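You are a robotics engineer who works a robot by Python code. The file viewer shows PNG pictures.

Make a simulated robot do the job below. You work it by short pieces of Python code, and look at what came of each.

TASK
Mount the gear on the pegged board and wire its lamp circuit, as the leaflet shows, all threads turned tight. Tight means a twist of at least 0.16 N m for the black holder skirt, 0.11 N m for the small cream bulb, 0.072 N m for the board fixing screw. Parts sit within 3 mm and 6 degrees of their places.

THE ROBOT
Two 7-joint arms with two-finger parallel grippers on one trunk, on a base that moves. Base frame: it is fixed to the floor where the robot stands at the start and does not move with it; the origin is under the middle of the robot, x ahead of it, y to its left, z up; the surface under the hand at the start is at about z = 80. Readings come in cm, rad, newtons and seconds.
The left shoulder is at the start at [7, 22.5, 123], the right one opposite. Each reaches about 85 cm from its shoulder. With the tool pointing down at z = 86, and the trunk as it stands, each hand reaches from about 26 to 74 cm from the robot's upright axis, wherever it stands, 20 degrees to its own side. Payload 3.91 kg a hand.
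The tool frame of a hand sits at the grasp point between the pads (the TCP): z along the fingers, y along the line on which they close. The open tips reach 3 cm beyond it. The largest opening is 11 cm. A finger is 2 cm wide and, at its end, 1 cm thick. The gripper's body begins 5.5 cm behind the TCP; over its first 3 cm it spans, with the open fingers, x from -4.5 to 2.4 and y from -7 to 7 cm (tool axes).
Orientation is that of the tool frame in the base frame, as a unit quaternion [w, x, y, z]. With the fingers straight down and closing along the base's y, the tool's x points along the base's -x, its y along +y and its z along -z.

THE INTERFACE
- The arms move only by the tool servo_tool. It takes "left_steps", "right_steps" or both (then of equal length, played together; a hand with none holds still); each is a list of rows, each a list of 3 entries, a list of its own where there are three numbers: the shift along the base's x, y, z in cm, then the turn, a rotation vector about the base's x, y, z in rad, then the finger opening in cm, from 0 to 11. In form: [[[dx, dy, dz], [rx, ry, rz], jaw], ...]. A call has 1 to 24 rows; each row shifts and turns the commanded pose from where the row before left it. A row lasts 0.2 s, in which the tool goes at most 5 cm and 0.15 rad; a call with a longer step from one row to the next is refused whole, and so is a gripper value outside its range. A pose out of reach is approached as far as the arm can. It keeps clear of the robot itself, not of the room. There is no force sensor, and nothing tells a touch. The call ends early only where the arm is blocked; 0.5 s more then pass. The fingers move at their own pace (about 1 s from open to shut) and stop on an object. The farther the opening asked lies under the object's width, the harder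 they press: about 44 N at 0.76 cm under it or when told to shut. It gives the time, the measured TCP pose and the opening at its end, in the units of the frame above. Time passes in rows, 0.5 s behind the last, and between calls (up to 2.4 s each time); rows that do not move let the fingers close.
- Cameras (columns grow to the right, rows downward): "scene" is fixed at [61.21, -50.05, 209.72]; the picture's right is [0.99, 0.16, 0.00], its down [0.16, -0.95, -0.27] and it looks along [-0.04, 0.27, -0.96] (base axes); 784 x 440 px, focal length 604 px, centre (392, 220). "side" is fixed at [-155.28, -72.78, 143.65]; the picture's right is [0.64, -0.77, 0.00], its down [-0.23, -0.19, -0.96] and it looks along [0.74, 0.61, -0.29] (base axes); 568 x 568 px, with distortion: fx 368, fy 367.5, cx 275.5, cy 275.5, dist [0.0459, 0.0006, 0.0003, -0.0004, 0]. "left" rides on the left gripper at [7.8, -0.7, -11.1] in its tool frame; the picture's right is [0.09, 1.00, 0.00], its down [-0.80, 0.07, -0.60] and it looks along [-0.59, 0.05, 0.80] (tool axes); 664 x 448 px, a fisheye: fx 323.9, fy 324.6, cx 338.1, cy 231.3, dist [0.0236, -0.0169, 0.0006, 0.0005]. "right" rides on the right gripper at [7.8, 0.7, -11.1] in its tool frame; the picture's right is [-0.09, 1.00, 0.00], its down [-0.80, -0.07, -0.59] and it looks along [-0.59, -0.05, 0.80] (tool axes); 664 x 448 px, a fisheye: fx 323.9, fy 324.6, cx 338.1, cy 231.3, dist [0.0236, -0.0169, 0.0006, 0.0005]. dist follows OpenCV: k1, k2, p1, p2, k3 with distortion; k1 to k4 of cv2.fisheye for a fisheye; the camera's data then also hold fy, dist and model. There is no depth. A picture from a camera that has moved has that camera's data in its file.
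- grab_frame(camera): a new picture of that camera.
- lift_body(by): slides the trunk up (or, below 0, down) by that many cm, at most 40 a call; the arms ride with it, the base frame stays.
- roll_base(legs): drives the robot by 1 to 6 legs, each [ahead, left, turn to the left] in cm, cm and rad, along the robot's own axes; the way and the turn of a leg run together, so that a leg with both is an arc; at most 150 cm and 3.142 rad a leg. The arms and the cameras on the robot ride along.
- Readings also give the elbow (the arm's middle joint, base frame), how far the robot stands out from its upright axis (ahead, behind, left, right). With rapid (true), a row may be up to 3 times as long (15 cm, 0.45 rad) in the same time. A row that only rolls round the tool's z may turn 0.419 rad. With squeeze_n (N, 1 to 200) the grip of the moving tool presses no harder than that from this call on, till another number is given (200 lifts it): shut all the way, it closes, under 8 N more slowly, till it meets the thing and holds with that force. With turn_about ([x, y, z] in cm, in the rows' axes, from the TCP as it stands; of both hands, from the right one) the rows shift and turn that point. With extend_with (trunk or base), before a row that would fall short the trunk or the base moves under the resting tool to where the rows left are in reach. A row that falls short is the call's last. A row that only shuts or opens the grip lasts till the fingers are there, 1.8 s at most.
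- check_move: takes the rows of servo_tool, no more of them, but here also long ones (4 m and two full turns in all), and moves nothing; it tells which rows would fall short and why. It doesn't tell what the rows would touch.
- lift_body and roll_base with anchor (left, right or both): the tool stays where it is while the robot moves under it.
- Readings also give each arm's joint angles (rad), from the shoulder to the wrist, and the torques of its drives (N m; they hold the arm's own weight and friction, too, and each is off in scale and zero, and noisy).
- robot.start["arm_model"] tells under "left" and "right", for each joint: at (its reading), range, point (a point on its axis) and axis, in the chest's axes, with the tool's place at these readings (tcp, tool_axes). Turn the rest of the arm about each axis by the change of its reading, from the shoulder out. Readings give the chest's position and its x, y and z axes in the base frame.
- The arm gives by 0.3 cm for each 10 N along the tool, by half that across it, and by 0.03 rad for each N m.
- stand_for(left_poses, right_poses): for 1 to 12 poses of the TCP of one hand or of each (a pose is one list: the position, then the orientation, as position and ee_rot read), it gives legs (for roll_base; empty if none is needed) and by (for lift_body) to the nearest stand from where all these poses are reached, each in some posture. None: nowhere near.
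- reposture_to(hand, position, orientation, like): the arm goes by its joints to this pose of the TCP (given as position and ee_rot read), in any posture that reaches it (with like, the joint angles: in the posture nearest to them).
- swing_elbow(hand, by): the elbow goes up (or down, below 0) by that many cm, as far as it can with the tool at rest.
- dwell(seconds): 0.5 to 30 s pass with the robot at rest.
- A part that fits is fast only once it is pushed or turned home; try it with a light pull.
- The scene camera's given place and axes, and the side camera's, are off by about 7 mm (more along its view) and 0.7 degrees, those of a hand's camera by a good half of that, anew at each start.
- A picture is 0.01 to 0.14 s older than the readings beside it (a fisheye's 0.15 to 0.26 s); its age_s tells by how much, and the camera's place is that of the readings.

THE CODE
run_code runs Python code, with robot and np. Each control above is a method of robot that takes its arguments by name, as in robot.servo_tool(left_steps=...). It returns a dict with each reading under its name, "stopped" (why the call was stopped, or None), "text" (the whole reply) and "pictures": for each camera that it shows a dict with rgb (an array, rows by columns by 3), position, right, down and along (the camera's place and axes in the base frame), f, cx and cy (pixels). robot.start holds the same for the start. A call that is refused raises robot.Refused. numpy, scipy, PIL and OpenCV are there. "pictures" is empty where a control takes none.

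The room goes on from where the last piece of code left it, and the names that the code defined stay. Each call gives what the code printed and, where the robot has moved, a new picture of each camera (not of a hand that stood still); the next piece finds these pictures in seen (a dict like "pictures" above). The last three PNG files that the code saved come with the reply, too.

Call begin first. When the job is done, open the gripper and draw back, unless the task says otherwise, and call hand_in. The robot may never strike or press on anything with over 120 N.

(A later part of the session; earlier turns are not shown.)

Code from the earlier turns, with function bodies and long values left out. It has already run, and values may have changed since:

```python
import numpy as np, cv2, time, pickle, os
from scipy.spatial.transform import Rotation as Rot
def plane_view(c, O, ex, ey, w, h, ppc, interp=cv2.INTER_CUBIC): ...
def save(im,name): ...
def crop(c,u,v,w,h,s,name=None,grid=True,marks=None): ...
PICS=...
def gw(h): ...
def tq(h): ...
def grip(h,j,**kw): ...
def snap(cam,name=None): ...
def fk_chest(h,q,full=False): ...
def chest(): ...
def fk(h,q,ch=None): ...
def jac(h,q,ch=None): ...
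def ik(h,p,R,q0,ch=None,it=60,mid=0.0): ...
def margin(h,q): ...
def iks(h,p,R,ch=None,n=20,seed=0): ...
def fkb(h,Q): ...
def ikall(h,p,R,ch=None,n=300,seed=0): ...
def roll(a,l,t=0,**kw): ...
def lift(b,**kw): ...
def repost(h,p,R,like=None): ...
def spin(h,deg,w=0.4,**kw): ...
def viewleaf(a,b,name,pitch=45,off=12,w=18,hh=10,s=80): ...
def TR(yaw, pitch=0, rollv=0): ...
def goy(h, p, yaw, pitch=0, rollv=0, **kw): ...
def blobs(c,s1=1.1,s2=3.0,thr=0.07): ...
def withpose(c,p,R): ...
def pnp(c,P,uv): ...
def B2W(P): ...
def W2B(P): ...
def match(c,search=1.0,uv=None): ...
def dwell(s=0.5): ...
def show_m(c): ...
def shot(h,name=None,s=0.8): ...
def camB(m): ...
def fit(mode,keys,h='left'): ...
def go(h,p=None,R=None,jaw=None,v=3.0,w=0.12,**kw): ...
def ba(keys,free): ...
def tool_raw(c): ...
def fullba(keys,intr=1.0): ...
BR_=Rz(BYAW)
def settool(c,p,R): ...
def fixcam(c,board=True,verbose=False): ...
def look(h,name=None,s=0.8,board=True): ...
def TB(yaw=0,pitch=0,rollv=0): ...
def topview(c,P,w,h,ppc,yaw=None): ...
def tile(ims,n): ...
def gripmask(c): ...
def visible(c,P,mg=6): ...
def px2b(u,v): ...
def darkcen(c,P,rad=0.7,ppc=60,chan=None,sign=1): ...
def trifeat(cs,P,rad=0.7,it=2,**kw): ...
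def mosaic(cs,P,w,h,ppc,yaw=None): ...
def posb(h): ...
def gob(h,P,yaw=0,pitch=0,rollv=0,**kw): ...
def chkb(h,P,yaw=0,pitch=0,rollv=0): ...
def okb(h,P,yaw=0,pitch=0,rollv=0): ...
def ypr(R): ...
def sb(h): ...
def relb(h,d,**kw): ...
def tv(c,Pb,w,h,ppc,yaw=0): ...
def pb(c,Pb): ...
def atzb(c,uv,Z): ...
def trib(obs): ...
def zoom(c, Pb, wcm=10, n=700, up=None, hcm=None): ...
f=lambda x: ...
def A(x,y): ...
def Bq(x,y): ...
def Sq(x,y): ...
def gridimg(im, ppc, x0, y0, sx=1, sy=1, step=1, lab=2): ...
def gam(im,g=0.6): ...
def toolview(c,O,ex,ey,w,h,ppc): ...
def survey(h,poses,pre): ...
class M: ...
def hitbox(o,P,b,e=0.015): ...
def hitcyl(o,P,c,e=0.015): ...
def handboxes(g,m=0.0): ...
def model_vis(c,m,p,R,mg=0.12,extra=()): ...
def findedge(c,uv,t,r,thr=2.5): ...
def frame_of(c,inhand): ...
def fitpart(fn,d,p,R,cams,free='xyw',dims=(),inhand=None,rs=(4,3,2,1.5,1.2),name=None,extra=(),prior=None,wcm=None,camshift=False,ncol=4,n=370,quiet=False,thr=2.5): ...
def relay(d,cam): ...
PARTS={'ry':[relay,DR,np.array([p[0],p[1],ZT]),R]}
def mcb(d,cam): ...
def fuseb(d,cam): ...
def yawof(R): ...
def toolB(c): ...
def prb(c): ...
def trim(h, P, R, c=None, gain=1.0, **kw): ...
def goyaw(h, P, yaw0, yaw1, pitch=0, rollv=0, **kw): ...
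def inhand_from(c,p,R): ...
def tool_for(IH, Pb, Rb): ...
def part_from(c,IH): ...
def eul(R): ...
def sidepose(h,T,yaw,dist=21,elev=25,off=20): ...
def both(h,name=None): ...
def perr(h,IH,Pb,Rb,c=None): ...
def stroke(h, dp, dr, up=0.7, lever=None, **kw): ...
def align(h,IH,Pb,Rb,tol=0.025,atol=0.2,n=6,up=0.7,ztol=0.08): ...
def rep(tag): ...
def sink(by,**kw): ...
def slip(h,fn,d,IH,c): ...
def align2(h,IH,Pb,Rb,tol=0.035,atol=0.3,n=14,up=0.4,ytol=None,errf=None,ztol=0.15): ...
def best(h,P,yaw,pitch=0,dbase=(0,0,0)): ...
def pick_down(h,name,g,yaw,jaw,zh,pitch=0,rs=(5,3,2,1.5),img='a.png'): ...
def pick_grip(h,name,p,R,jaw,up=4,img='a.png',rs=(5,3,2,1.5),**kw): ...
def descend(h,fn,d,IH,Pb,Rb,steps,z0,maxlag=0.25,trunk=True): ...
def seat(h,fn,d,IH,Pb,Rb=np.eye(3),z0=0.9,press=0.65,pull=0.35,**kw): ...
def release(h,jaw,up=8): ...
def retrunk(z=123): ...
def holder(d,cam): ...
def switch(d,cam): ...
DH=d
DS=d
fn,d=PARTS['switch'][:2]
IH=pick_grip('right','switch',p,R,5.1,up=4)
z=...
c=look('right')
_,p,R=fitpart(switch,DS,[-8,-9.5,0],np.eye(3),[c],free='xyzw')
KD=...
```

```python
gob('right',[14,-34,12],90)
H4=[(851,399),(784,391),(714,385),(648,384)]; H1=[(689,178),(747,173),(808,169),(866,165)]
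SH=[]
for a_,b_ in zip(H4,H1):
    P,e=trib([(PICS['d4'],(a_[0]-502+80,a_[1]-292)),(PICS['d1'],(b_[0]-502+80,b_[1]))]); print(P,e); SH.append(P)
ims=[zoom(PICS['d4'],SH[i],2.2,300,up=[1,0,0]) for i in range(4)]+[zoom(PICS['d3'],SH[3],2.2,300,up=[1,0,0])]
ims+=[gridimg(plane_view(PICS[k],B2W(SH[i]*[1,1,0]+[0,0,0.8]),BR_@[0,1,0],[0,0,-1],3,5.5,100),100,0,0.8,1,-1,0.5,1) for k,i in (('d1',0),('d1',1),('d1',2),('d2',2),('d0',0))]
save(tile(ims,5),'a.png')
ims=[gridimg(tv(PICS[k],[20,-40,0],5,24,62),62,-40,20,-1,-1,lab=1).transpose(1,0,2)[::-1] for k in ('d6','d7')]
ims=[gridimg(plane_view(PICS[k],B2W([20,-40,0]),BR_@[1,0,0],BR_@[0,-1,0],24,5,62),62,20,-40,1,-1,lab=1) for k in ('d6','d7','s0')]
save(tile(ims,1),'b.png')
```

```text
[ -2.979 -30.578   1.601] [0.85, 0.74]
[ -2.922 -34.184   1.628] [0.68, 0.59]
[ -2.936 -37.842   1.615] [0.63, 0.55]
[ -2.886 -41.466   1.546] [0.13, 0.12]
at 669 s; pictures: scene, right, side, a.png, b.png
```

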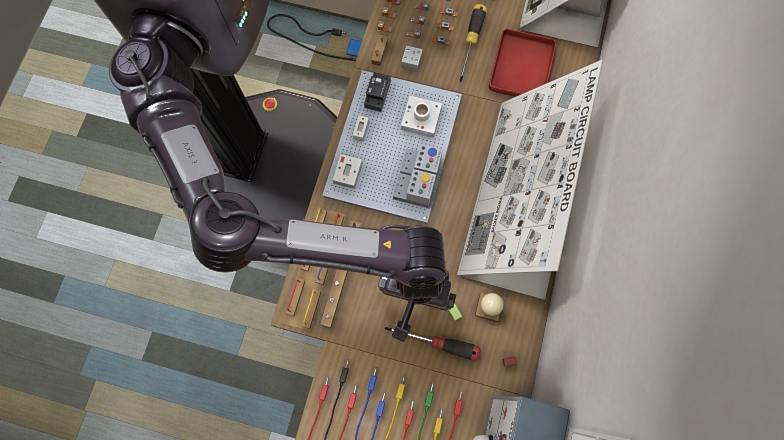

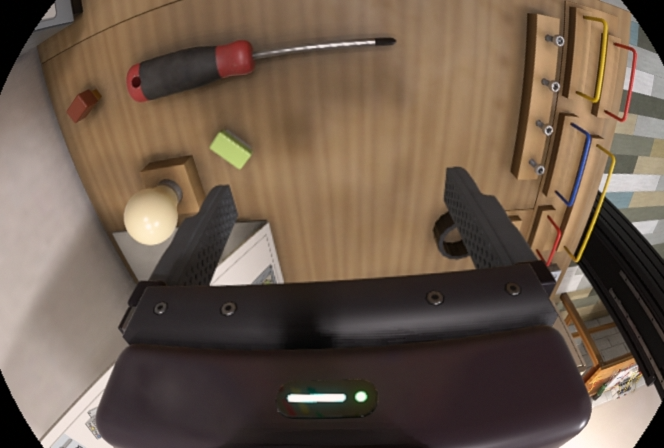

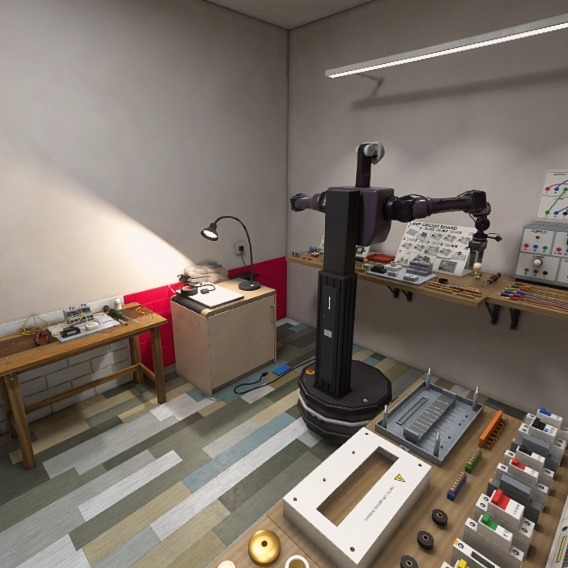

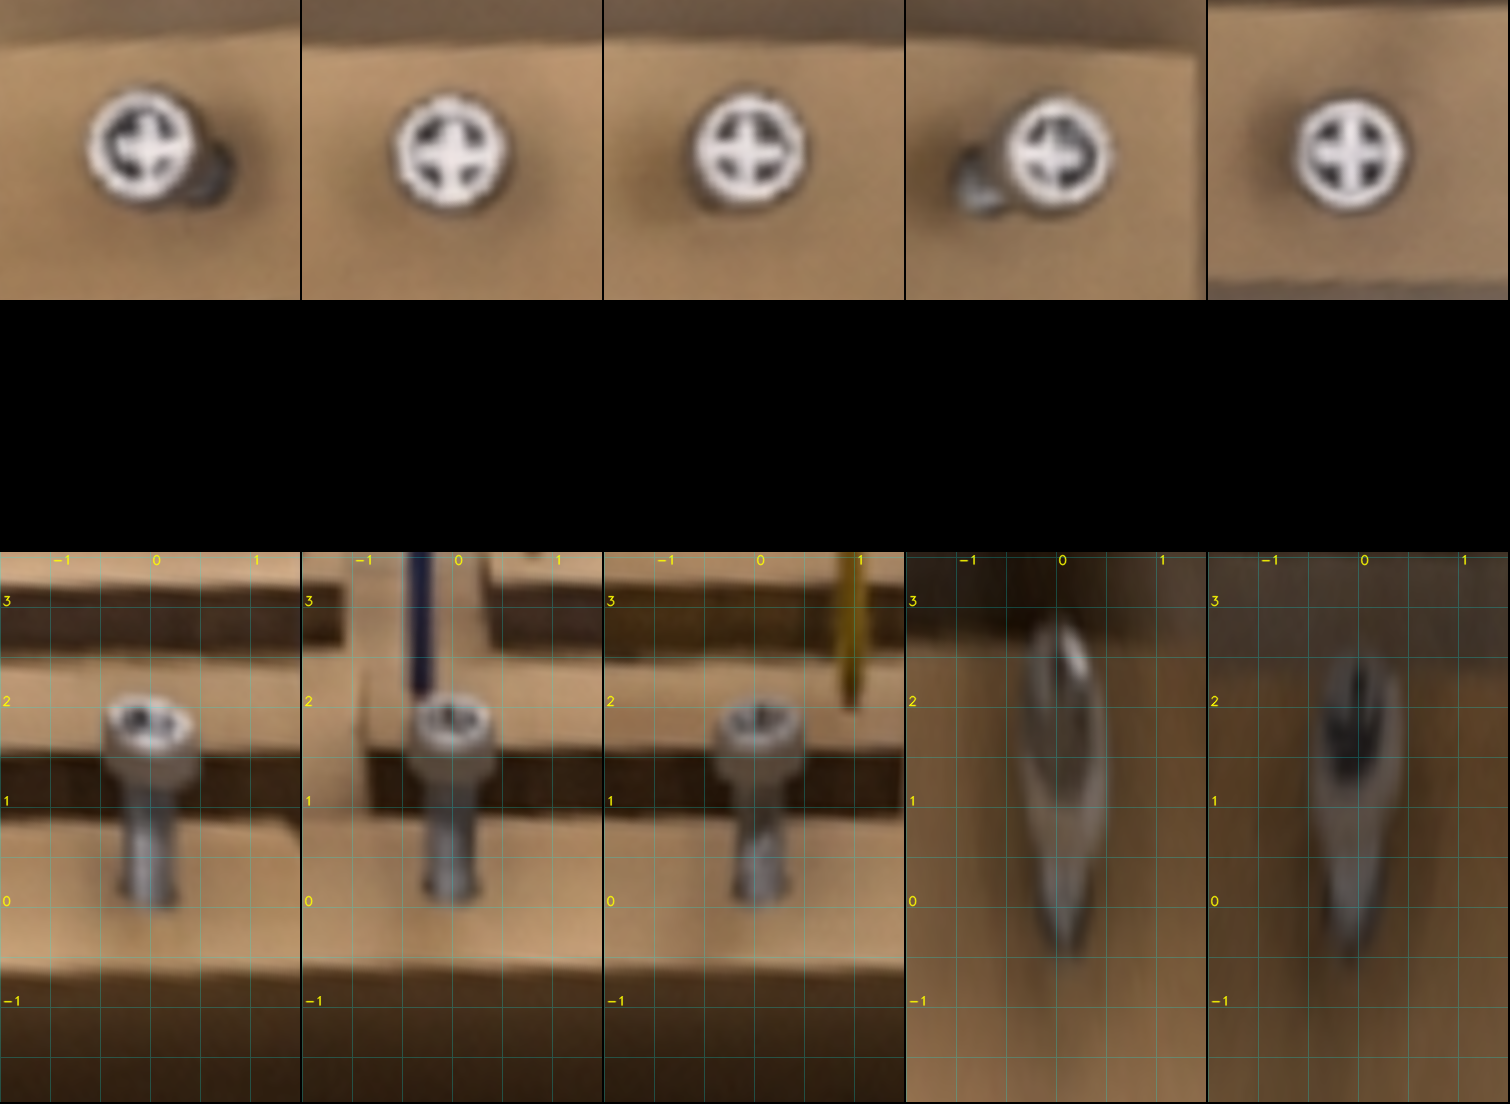

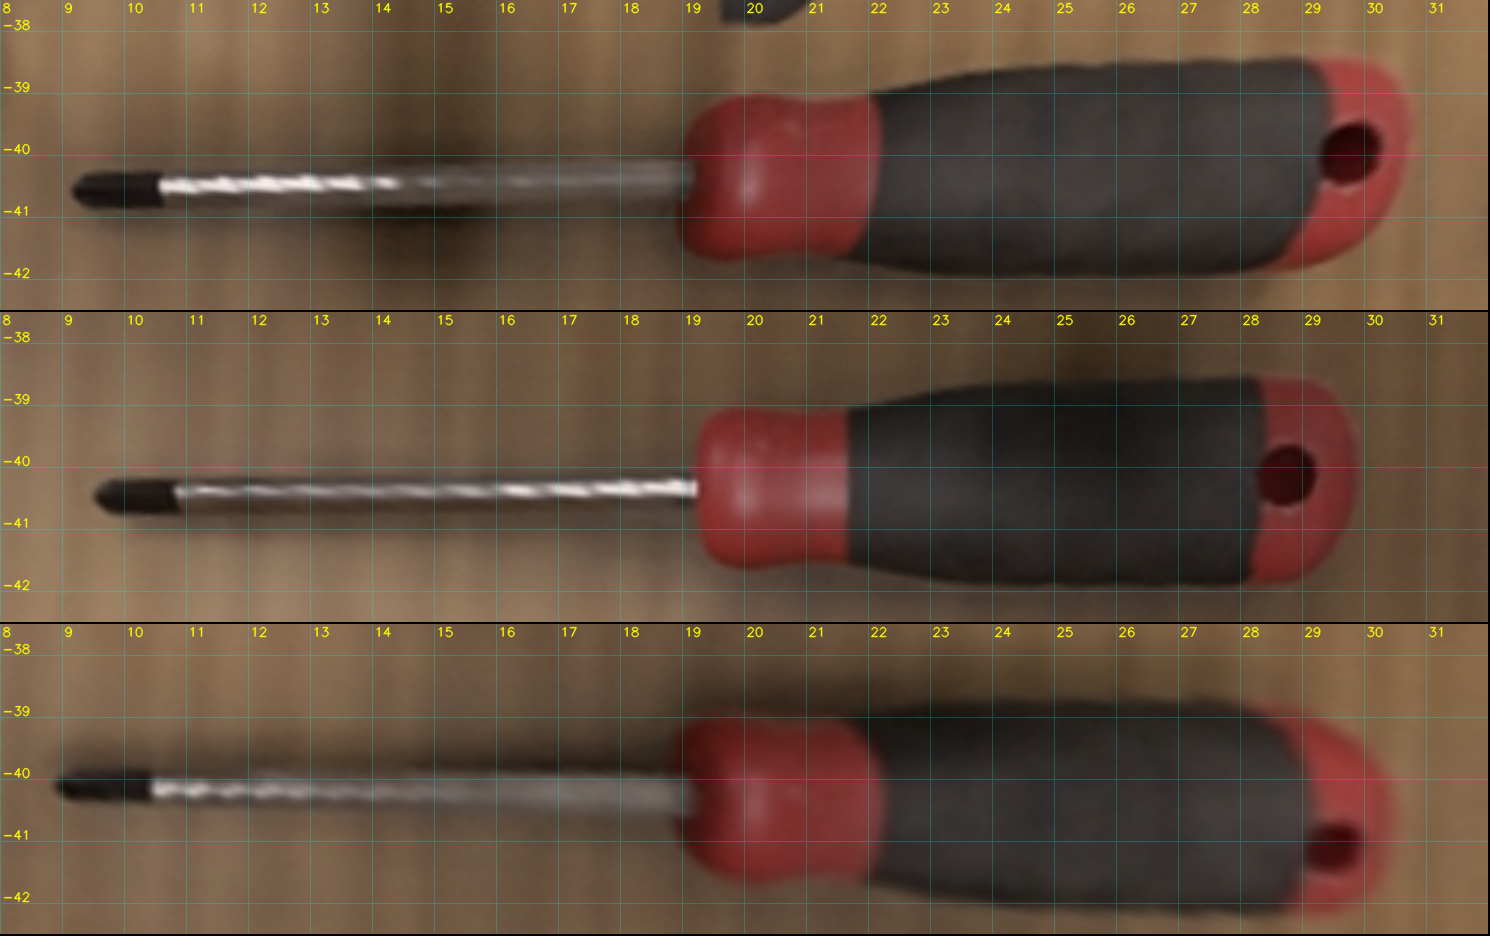

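```python
def screw(d,cam):
    m=M(cam); hh=d['hh']
    m.cyls.append((0,0,d['R'],-hh,0)); m.side(0,0,d['R'],-hh,-0.1,4); m.circle(0,0,-hh,d['R'],14); m.circle(0,0,-0.1,d['R'],14)
    m.cyls.append((0,0,d['r'],-hh-d['L'],-hh)); m.side(0,0,d['r'],-hh-d['L']+0.1,-hh,10)
    if d.get('tip'): m.circle(0,0,-hh-d['L']+0.05,d['r']*0.9,14)
    return m
DSC=dict(R=0.425,hh=0.6,r=0.235,L=1.1)
cs=[PICS[k] for k in ('d0','d1','d2','d3','d4','c4','c2')]
SCR=[]
for i in range(4):
    d,p,R=fitpart(screw,DSC,[SH[i][0],SH[i][1],1.85],np.eye(3),cs,free='xyz',rs=(4,3,2),camshift=True,quiet=True)
    d,p,R=fitpart(screw,DSC,p,R,cs,free='xyzuv',dims=['R','hh','r'],rs=(2,1.5,1.2),camshift=True,name='a.png' if i==1 else None,ncol=7,n=210,prior=[1,1,1,3,3,3]); SCR.append((p,R))
T=[]
for i in range(20): dwell(0.5); T.append(tq('right'))
print(np.mean(T,0),np.std(T,0))
```

```text
fit p [ -2.936 -30.619   2.06 ] zxy [-0.004 -0.595 -0.75 ] {'R': 0.409, 'hh': 0.618, 'r': 0.263} sd [0.007 0.008 0.02  0.46  0.532 0.   ] 22/32:0.31 41/44:0.28 35/37:0.40 35/36:0.29 22/26:0.32 34/36:0.29 22/24:0.36
fit p [ -2.97  -34.178   1.977] zxy [ 0.005 -0.522 -2.523] {'R': 0.38, 'hh': 0.61, 'r': 0.256} sd [0.005 0.004 0.019 0.402 0.59  0.   ] 28/37:0.48 44/44:0.16 31/34:0.26 22/35:0.21 30/30:0.06 34/40:0.71 30/30:0.16
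fit p [ -2.904 -37.777   2.109] zxy [-0.001  0.146 -0.85 ] {'R': 0.422, 'hh': 0.608, 'r': 0.252} sd [0.007 0.006 0.018 0.501 0.864 0.   ] 33/36:0.32 42/42:0.27 25/29:0.24 20/24:0.22 25/26:0.47 34/36:0.33 28/30:0.28
fit p [ -2.996 -41.421   1.932] zxy [ 0.    -0.327 -0.04 ] {'R': 0.433, 'hh': 0.474, 'r': 0.259} sd [0.006 0.007 0.021 0.703 0.819 0.   ] 33/38:0.34 34/35:0.20 23/29:0.15 28/29:0.20 23/25:0.13 - 23/24:0.23
[16.95   0.265  5.855 -1.987 -0.015  0.014 -0.026] [0.109 0.122 0.1   0.109 0.024 0.017 0.014]
at 679 s; pictures: scene, side, a.png
```

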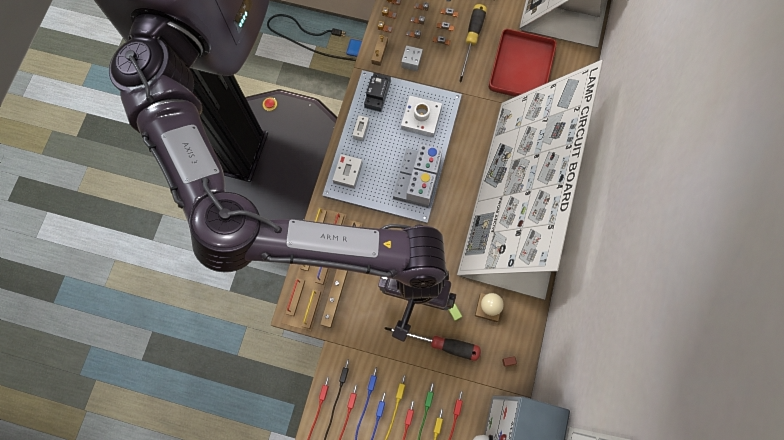

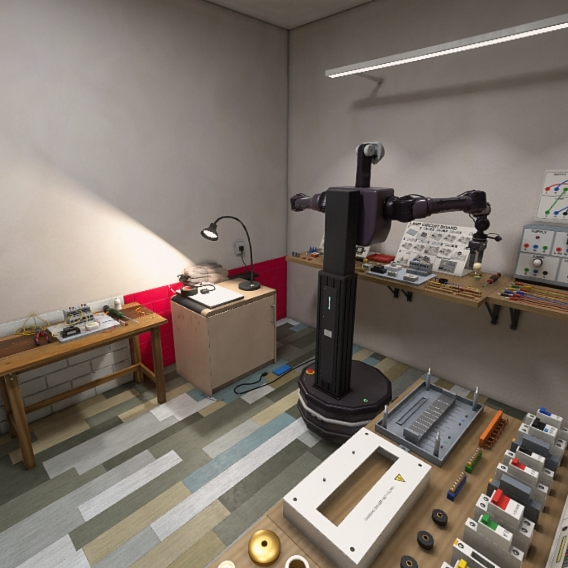

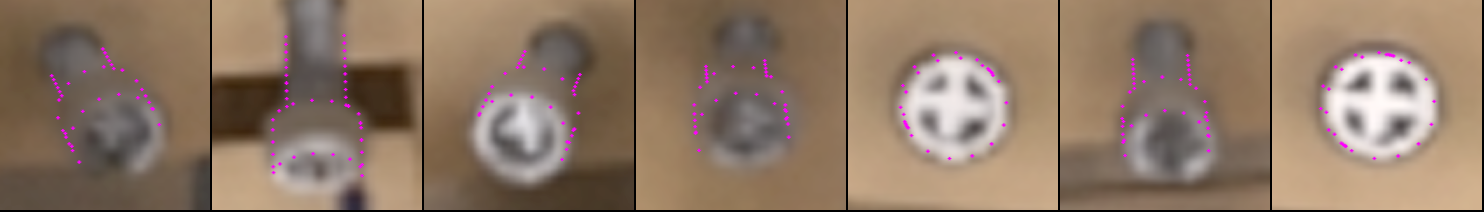

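```python
def screw(d,cam):
    m=M(cam); hh=d['hh']
    m.cyls.append((0,0,d['R'],-hh,-0.1)); m.side(0,0,d['R'],-hh,-0.1,4); m.circle(0,0,-hh,d['R'],14)
    a0=np.arctan2(cam[1],cam[0]); a=a0+np.pi+np.linspace(-1.5,1.5,10); R_=d['R']-0.01
    m.P.append(np.c_[R_*np.cos(a),R_*np.sin(a),np.full(10,-0.08)]); m.T.append(np.c_[-np.sin(a),np.cos(a),0*a])
    m.cyls.append((0,0,d['r'],-hh-d['L'],-hh)); m.side(0,0,d['r'],-hh-d['L']+0.1,-hh,10)
    if d.get('tip'): m.circle(0,0,-hh-d['L']+0.05,d['r']*0.9,14)
    return m
DSC=dict(R=0.425,hh=0.6,r=0.25,L=1.1); SCR=[]
for i in range(4):
    d,p,R=fitpart(screw,DSC,[-2.95,-30.6-3.6*i,1.95],np.eye(3),cs,free='xyz',dims=['R','hh'],rs=(3,2,1.5),camshift=True); SCR.append(p)
gob('right',[2,-32,10],180,jaw=2.4)
S=SCR[0]; gob('right',[S[0],S[1],6.0],180); c=look('right','sc0'); prb(c)
fitpart(screw,DSC,S,np.eye(3),[c],free='xy',rs=(3,2,1.5),name='a.png');
```

```text
fit p [ -2.937 -30.619   1.992] zxy [-0.  0.  0.] {'R': 0.414, 'hh': 0.553} sd [0.006 0.005 0.018 0.    0.    0.   ] 30/32:0.21 44/44:0.19 34/36:0.28 37/38:0.39 24/26:0.36 36/38:0.33 26/26:0.39
fit p [ -2.963 -34.18    2.016] zxy [-0.  0.  0.] {'R': 0.377, 'hh': 0.601} sd [0.006 0.005 0.019 0.    0.    0.   ] 28/36:0.54 46/46:0.13 32/36:0.32 29/34:0.32 25/25:0.10 36/38:0.72 25/25:0.23
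fit p [ -2.95  -37.789   2.06 ] zxy [-0.  0.  0.] {'R': 0.373, 'hh': 0.676} sd [0.005 0.005 0.02  0.    0.    0.   ] 37/40:0.25 37/46:0.22 29/34:0.87 21/26:0.41 26/26:0.19 36/40:0.35 25/25:0.13
fit p [ -2.956 -41.372   1.999] zxy [-0.  0.  0.] {'R': 0.378, 'hh': 0.552} sd [0.005 0.008 0.027 0.    0.    0.   ] 39/42:0.25 37/37:0.38 30/34:0.42 27/26:0.10 28/30:0.32 - 26/28:0.31
right tool [ -2.976 -30.813   5.754] ypr [179.837  -0.053   0.071] gw 2.4 dots 146
fit p [ -2.929 -30.597   1.992] zxy [-0.  0.  0.] {} sd [0.014 0.009 0.    0.    0.    0.   ] 32/32:0.40
at 685 s; pictures: scene, right, side, a.png
```

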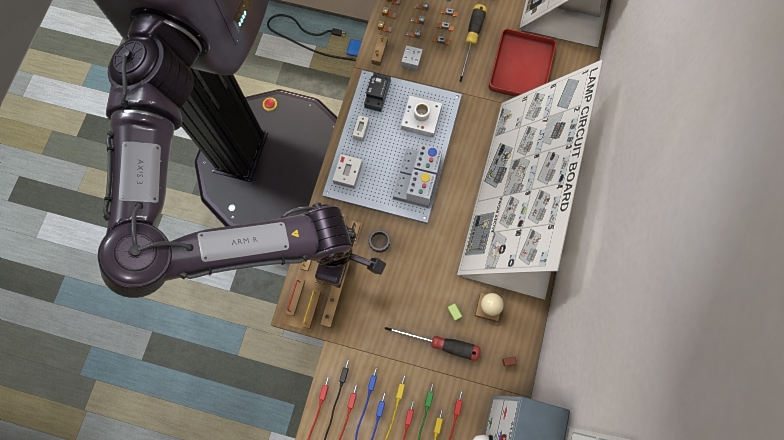

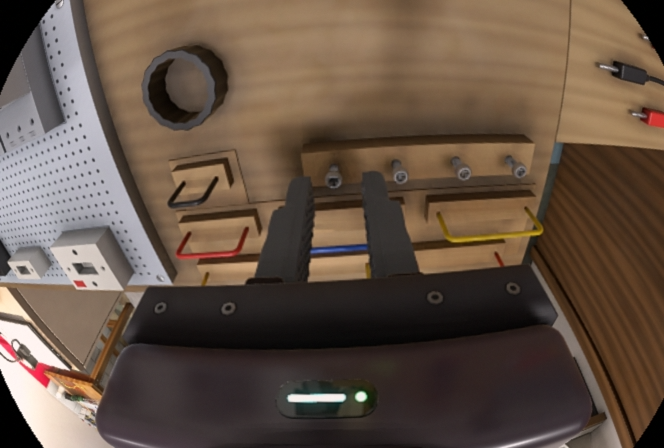

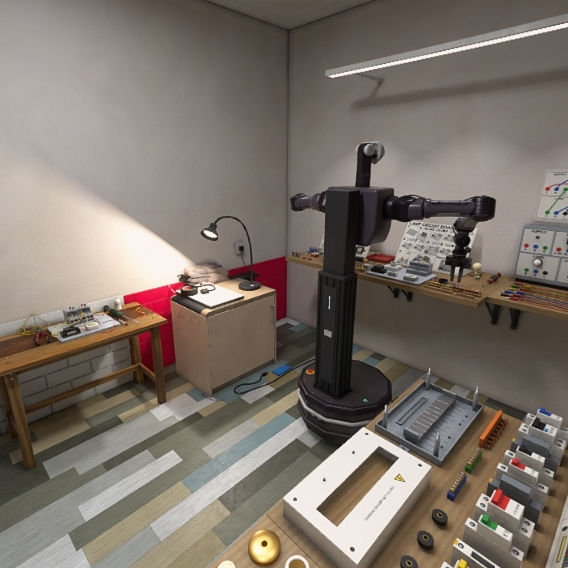

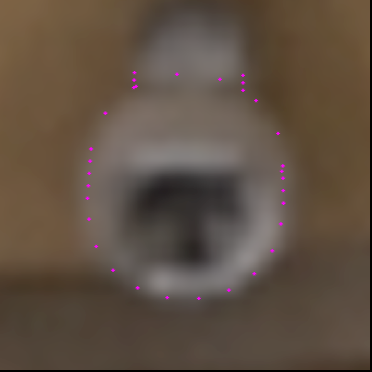

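```python
I0=(np.zeros(3),np.eye(3))
def atool(h,P,yaw,pitch=0,rollv=0,**kw): return align2(h,I0,np.array(P,float),BR_.T@TB(yaw,pitch,rollv),**kw)
z,c=atool('right',[-2.94,-30.61,4.15],180,tol=0.06,n=8)
grip('right',0.0,squeeze_n=20); dwell(0.5); c=look('right'); prb(c)
_,p,R=fitpart(screw,DSC,[-2.94,-30.61,2.0],np.eye(3),[c],free='xy',rs=(3,2,1.5))
IH=inhand_from(c,[-2.94,toolB(c)[0][1],2.0],np.eye(3)); print(IH[0])
for i in range(3): sink(0.6)
relb('right',[0,0,3],v=1); c=look('right','sc1'); prb(c)
crop(c,338,170,120,120,7,'a.png')
```

```text
align [0.2  0.21 0.07 0.1  0.05] err [ 0.011 -0.053 -0.015] [ 0.095 -0.072  0.15 ] dots 143
right tool [ -3.032 -30.55    4.187] ypr [179.817   0.154  -0.115] gw 0.77 dots 141
fit p [ -3.016 -30.563   2.   ] zxy [-0.  0.  0.] {} sd [0.018 0.012 0.    0.    0.    0.   ] 10/10:0.13
[0.086 0.004 2.187]
right tool [ -3.03  -30.524   9.105] ypr [179.785   0.193  -0.098] gw 0.77 dots 163
at 702 s; pictures: scene, right, left, side, a.png
```

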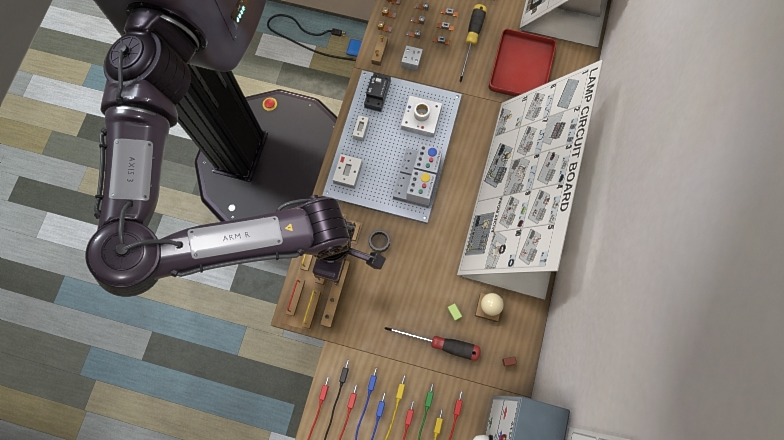

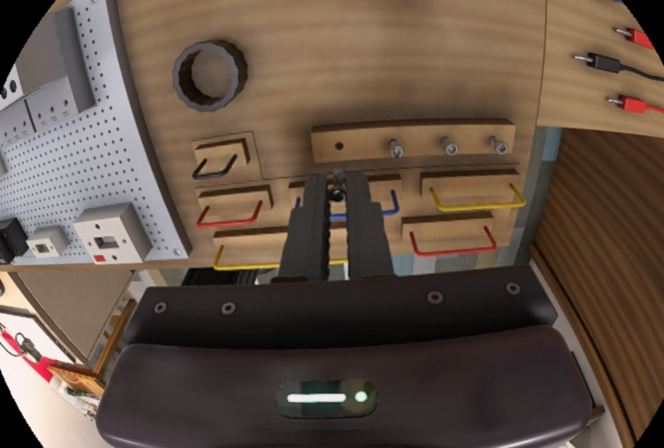

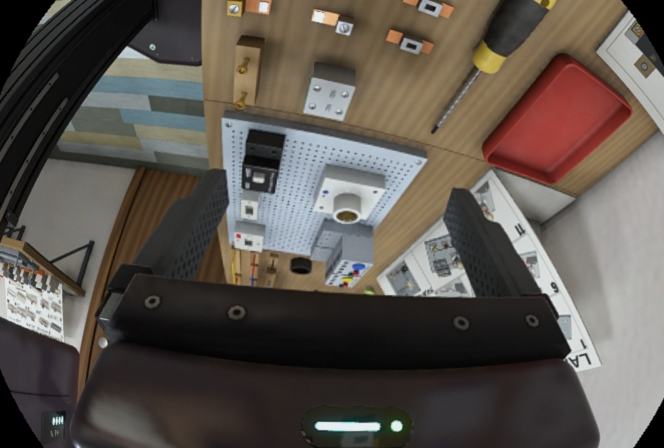

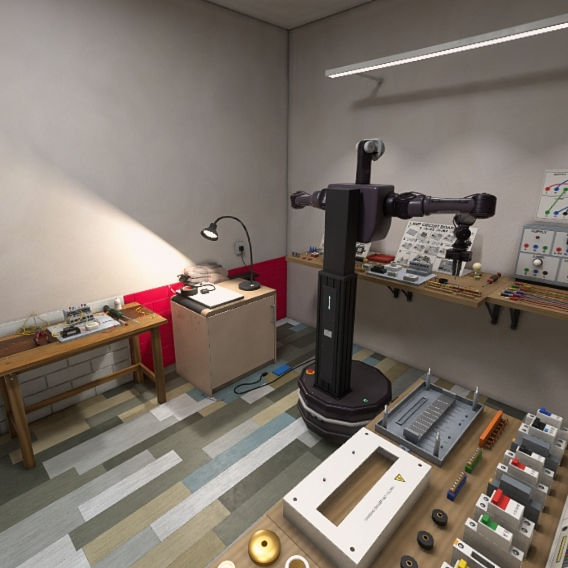

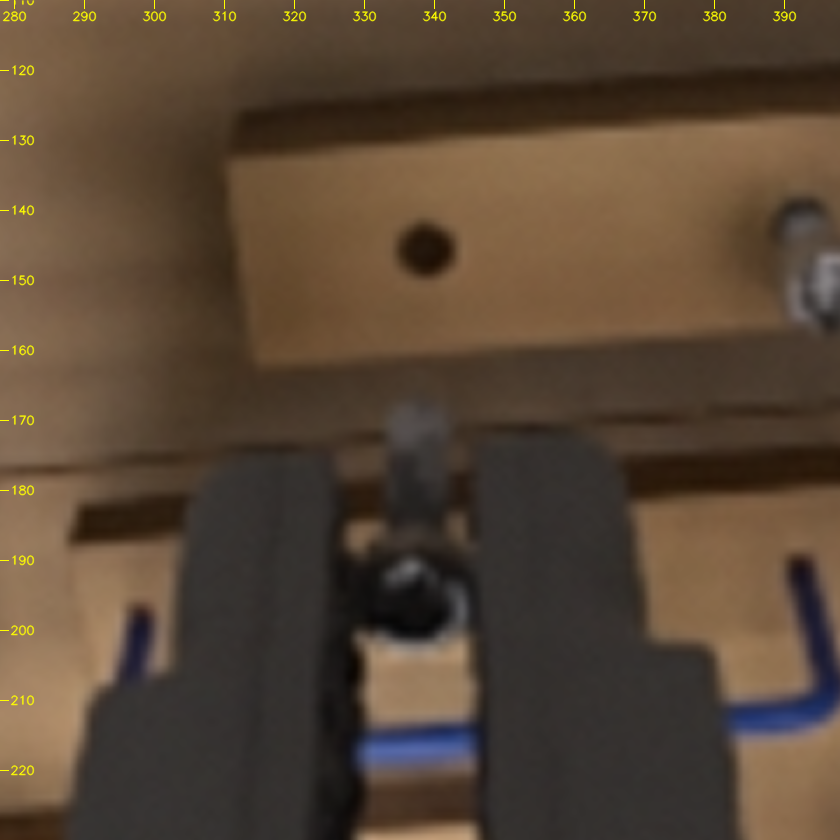

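```python
retrunk()
gob('right',[-4,-20,11],180); gob('right',[-6.3,-9.5,9.0],180)
sp=sidepose('left',[-6.25,-9.5,3.5],-90,23,20); print(sp)
if okb('left',*sp): gob('left',*sp)
a,b=both('right','sc2'); prb(a); prb(b)
pp,pR=part_from(a,IH); print(pp)
save(np.hstack([gridimg(plane_view(b,B2W([pp[0],pp[1],4.5]),BR_@[-1,0,0],[0,0,-1],5,7,130),130,pp[0],4.5,-1,-1,0.5,1),zoom(a,pp-[0,0,2],5,650,hcm=7)]),'a.png')
```

```text
chest [11.17, 13.45, 123.56] None
(array([-5.447, -1.132, 10.496]), -90, -50)
right tool [-6.276 -9.537  8.942] ypr [-179.73    -0.048   -0.308] gw 0.77 dots 265
left tool [-5.319 -1.279 10.58 ] ypr [-89.711 -49.719   0.014] gw 10.99 dots 176
[-6.192 -9.529  6.755]
at 709 s; pictures: scene, right, left, side, a.png
```

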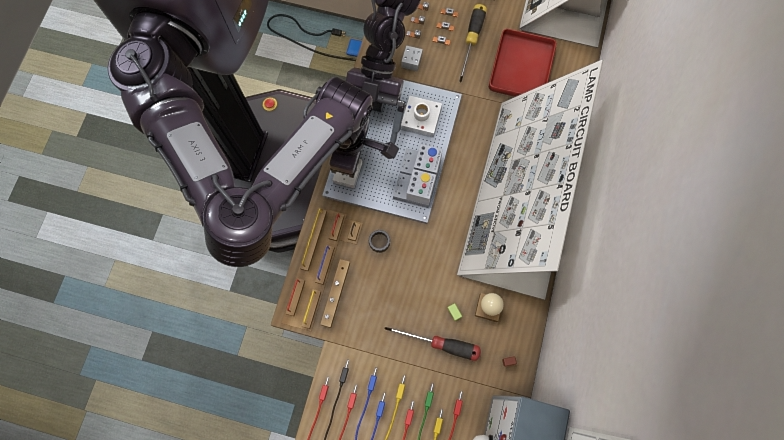

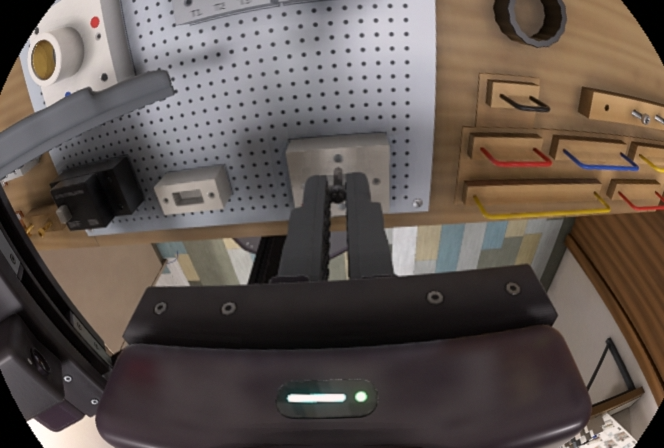

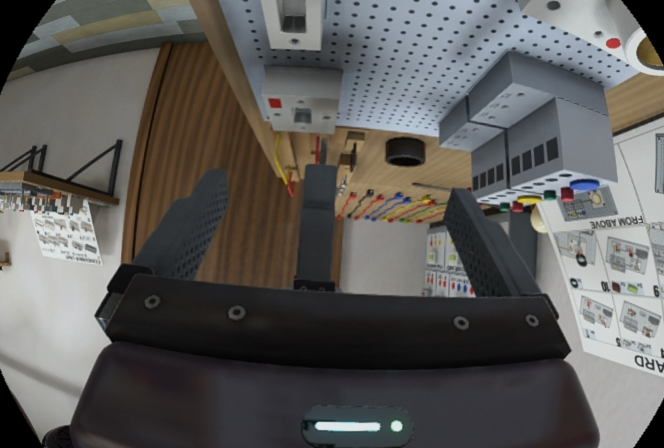

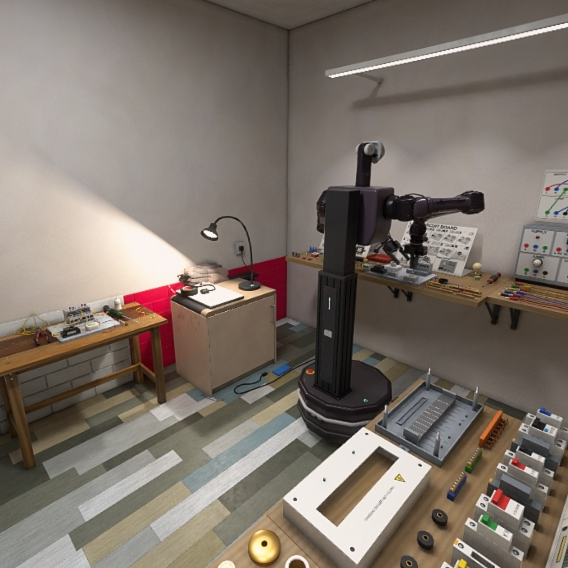

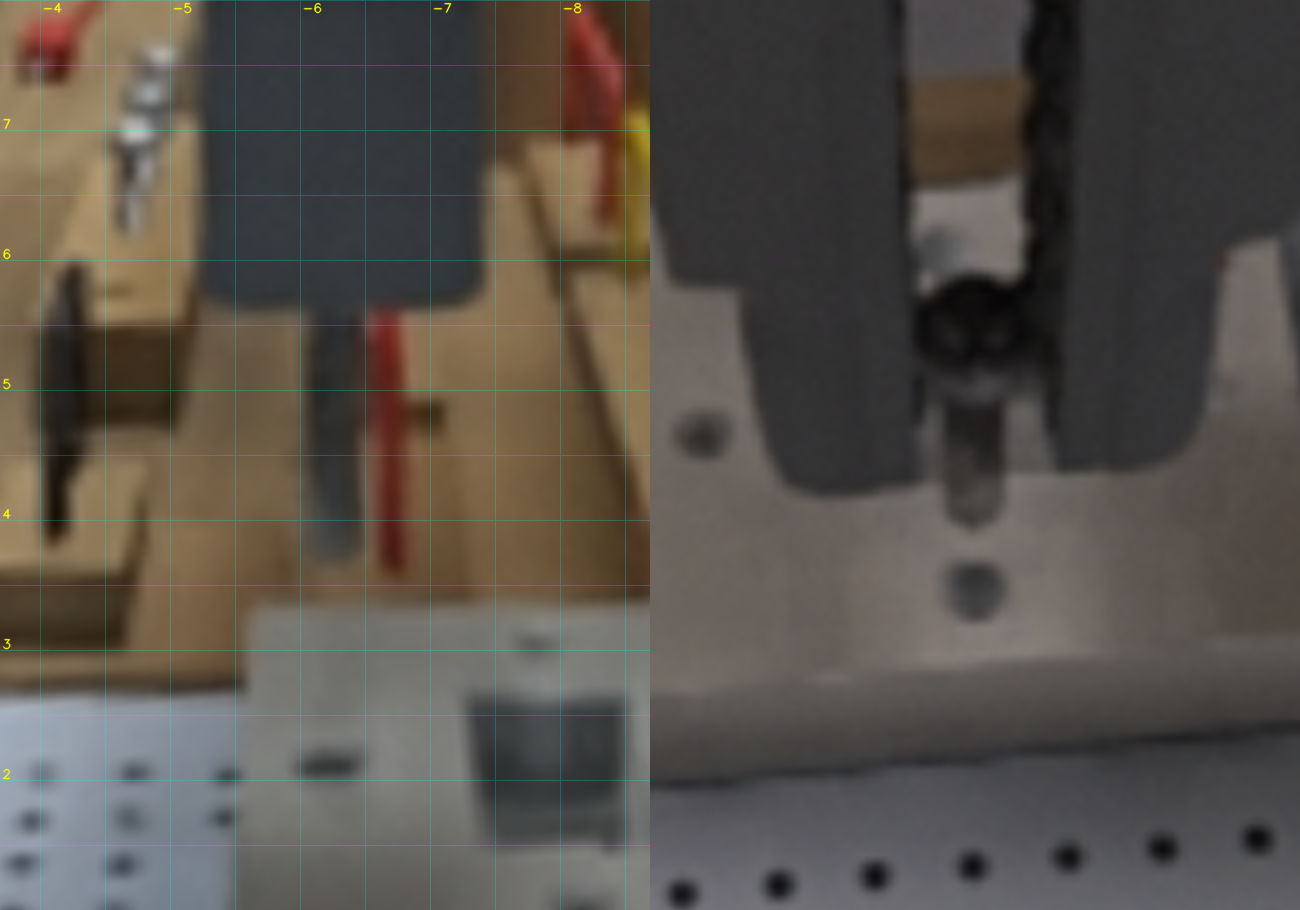

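```python
DS2=dict(R=0.42,hh=0.6,r=0.23,L=2.45,tip=1)
d,ip,iR=fitpart(screw,DS2,IH[0]*[0,1,1],IH[1],[a,b],free='xyuv',dims=['L','r'],inhand='right',rs=(2,1.5,1.2),name='a.png',prior=[.2,.05,.1,1,1,1])
print(np.degrees(Rot.from_matrix(iR@IH[1].T).as_rotvec()))
LT=d['hh']+d['L']; IT=(ip+iR@[0,0,-LT],iR); print('tip in tool',IT[0],'tip',part_from(a,IT)[0])
_,p,R=fitpart(switch,DS,*PARTS['switch'][2:],[a,b],free='xyw'); HOLE=p+R@[1.75,0,2.13]; print(HOLE)
```

```text
fit p [ 0.063 -0.002  2.187] zxy  {'L': 118.418, 'r': 0.251} sd [0.013 0.024 0.    0.066 0.254 0.   ] 12/27:0.17 5/0:0.03
[ 0.022 -0.304  0.   ]
tip in tool [ -0.887   0.191 121.202] tip [  -7.266   -9.082 -112.258]
fit p [-7.982 -9.513  0.   ] zxy [-0.133  0.     0.   ] {} sd [0.005 0.006 0.    0.    0.    0.143] 65/74:0.29 138/142:0.30
[-6.232 -9.517  2.13 ]
at 709 s; pictures: a.png
```

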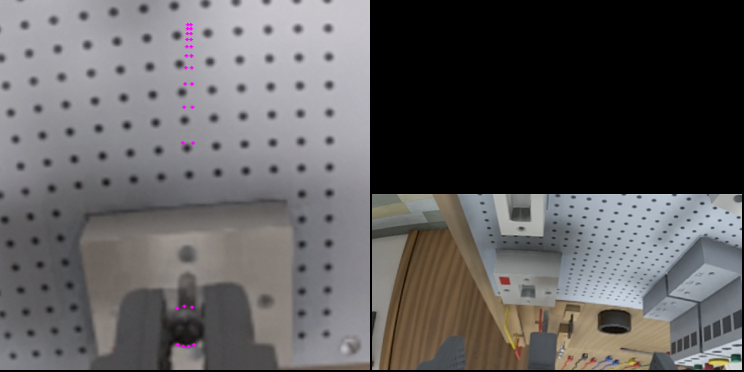

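```python
d,ip,iR=fitpart(screw,DS2,IH[0]*[0,1,1],IH[1],[a,b],free='xyzuv',inhand='right',rs=(2,1.5,1.2),name='a.png',prior=[.2,.05,.1,1,1,1],n=450)
print(np.degrees(Rot.from_matrix(iR@IH[1].T).as_rotvec()))
LT=d['hh']+d['L']; IT=(ip+iR@[0,0,-LT],iR); print('tip in tool',IT[0],'tip',part_from(a,IT)[0])
```

```text
fit p [0.017 0.009 2.246] zxy  {} sd [0.019 0.018 0.032 0.515 0.579 0.   ] 15/15:0.12 18/18:0.16
[-0.038 -0.057 -0.   ]
tip in tool [0.006 0.018 5.296] tip [-6.275 -9.526  3.646]
at 709 s; pictures: a.png
```

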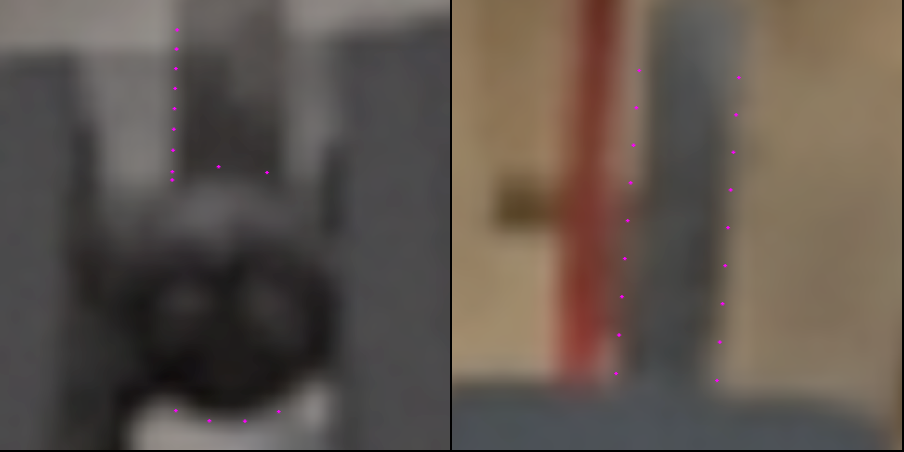

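```python
IT=(np.array([0.0,0.015,5.25]),(BR_.T@TB(180)).T)
z,c=align2('right',IT,HOLE+[0,0,0.35],np.eye(3),tol=0.03,n=20)
H0=HOLE*[1,1,0]
z,c=descend('right',None,None,IT,H0,np.eye(3),[0.3,0.2,0.2,0.3],z,maxlag=0.15)
b=look('left',s=0); save(np.hstack([zoom(b,HOLE+[0,0,1],5,500),zoom(c,HOLE+[0,0,1],5,500)]),'a.png')
```

```text
align [0.05 0.03 0.08 0.13 0.08 0.07 0.06 0.12 0.09 0.03 0.09 0.05 0.01] err [-0.009  0.006 -0.067] [ 0.139 -0.01   0.228] dots 285
cmd z 2.25 part-seat [-0.015  0.033  2.278] [-0.2 -0.1  0. ]  gw 0.77 tq [12.4  2.2  5.7  0.6 -0. ]
cmd z 2.05 part-seat [0.029 0.043 2.021] [-0.2 -0.1  0. ]  gw 0.77 tq [11.9  1.6  5.8  0.6  0. ]
cmd z 1.85 part-seat [ 0.028 -0.012  1.848] [-0.2 -0.1  0. ]  gw 0.77 tq [12.7  1.5  5.6  0.6  0. ]
cmd z 1.55 part-seat [0.002 0.026 1.58 ] [-0.2 -0.1  0. ]  gw 0.77 tq [12.1  1.6  5.8  0.7  0. ]
at 740 s; pictures: scene, right, left, side, a.png
```

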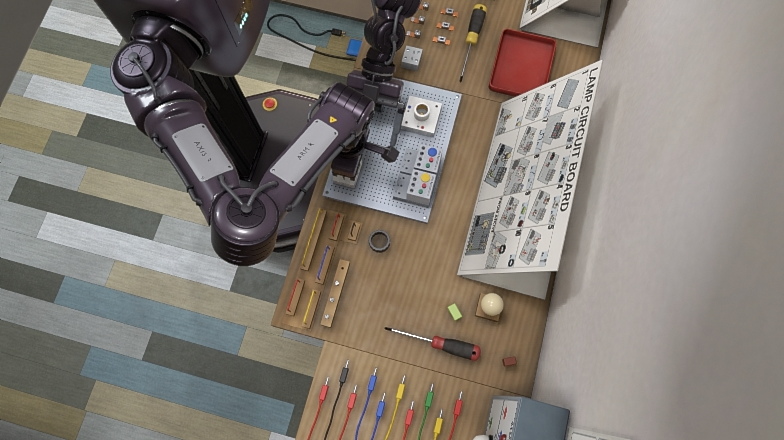

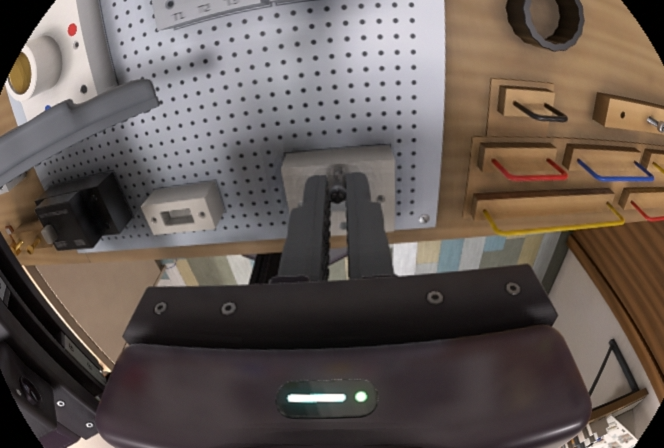

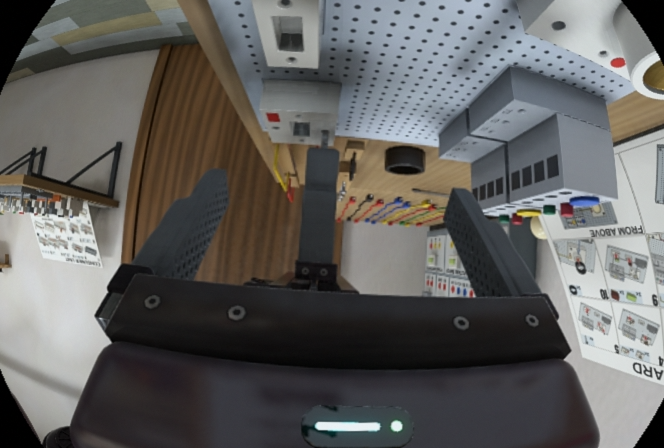

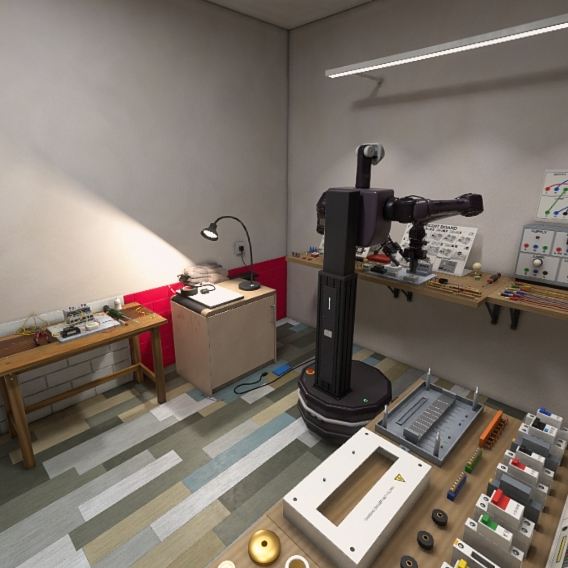

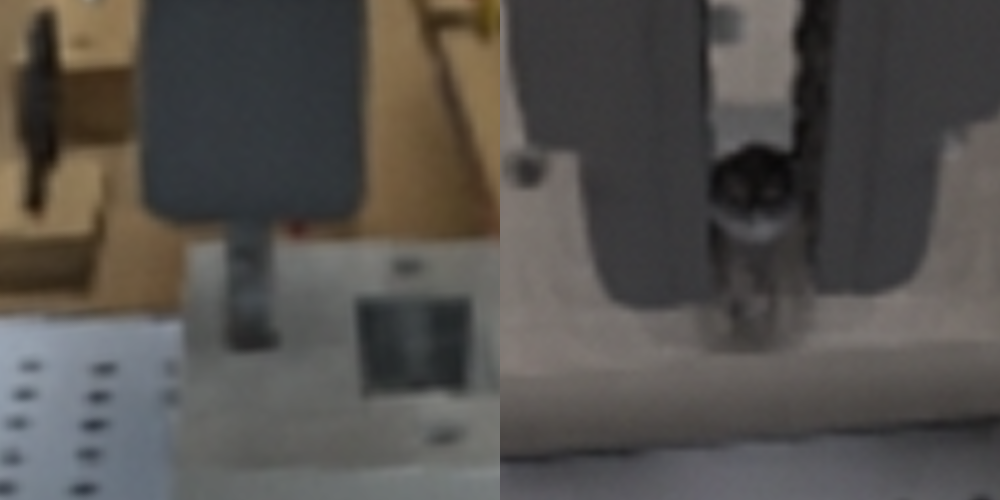

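```python
relb('left',[0,8,4],v=2)
z,c=descend('right',None,None,IT,H0,np.eye(3),[0.4,0.4,0.35,0.2,0.15,0.15,0.1,0.1],z,maxlag=0.15)
b=look('left',s=0); save(np.hstack([zoom(b,HOLE+[0,0,1],5,500),zoom(c,HOLE+[0,0,1],5,500)]),'a.png')
```

```text
cmd z 1.15 part-seat [0.004 0.028 1.201] [-0.2 -0.2 -0. ]  gw 0.77 tq [12.2  1.5  5.8  0.5  0. ]
cmd z 0.75 part-seat [0.008 0.076 0.759] [-0.2 -0.2 -0. ]  gw 0.77 tq [12.4  1.7  5.8  0.5 -0. ]
cmd z 0.40 part-seat [-0.002  0.049  0.371] [-0.2 -0.2 -0. ]  gw 0.77 tq [12.4  1.4  5.4  0.6  0. ]
cmd z 0.20 part-seat [-0.001  0.024  0.217] [-0.2 -0.2 -0. ]  gw 0.77 tq [12.1  1.9  5.6  0.6 -0. ]
cmd z 0.05 part-seat [-0.014  0.001  0.052] [-0.2 -0.2 -0. ]  gw 0.77 tq [12.8  1.5  5.6  0.8 -0. ]
cmd z -0.10 part-seat [ 0.003  0.034 -0.089] [-0.2 -0.1  0.1]  gw 0.77 tq [13.1  0.9  6.1  0.3  0.5]
cmd z -0.20 part-seat [ 0.015  0.02  -0.087] [-0.3 -0.2  0. ]  gw 0.77 tq [11.9  1.9  5.4  0.7  0.1]
cmd z -0.30 part-seat [ 0.006  0.033 -0.089] [-0.3 -0.1 -0. ]  gw 0.77 tq [10.9  1.   5.   0.8  0.5]
lagging
at 752 s; pictures: scene, right, left, side, a.png
```

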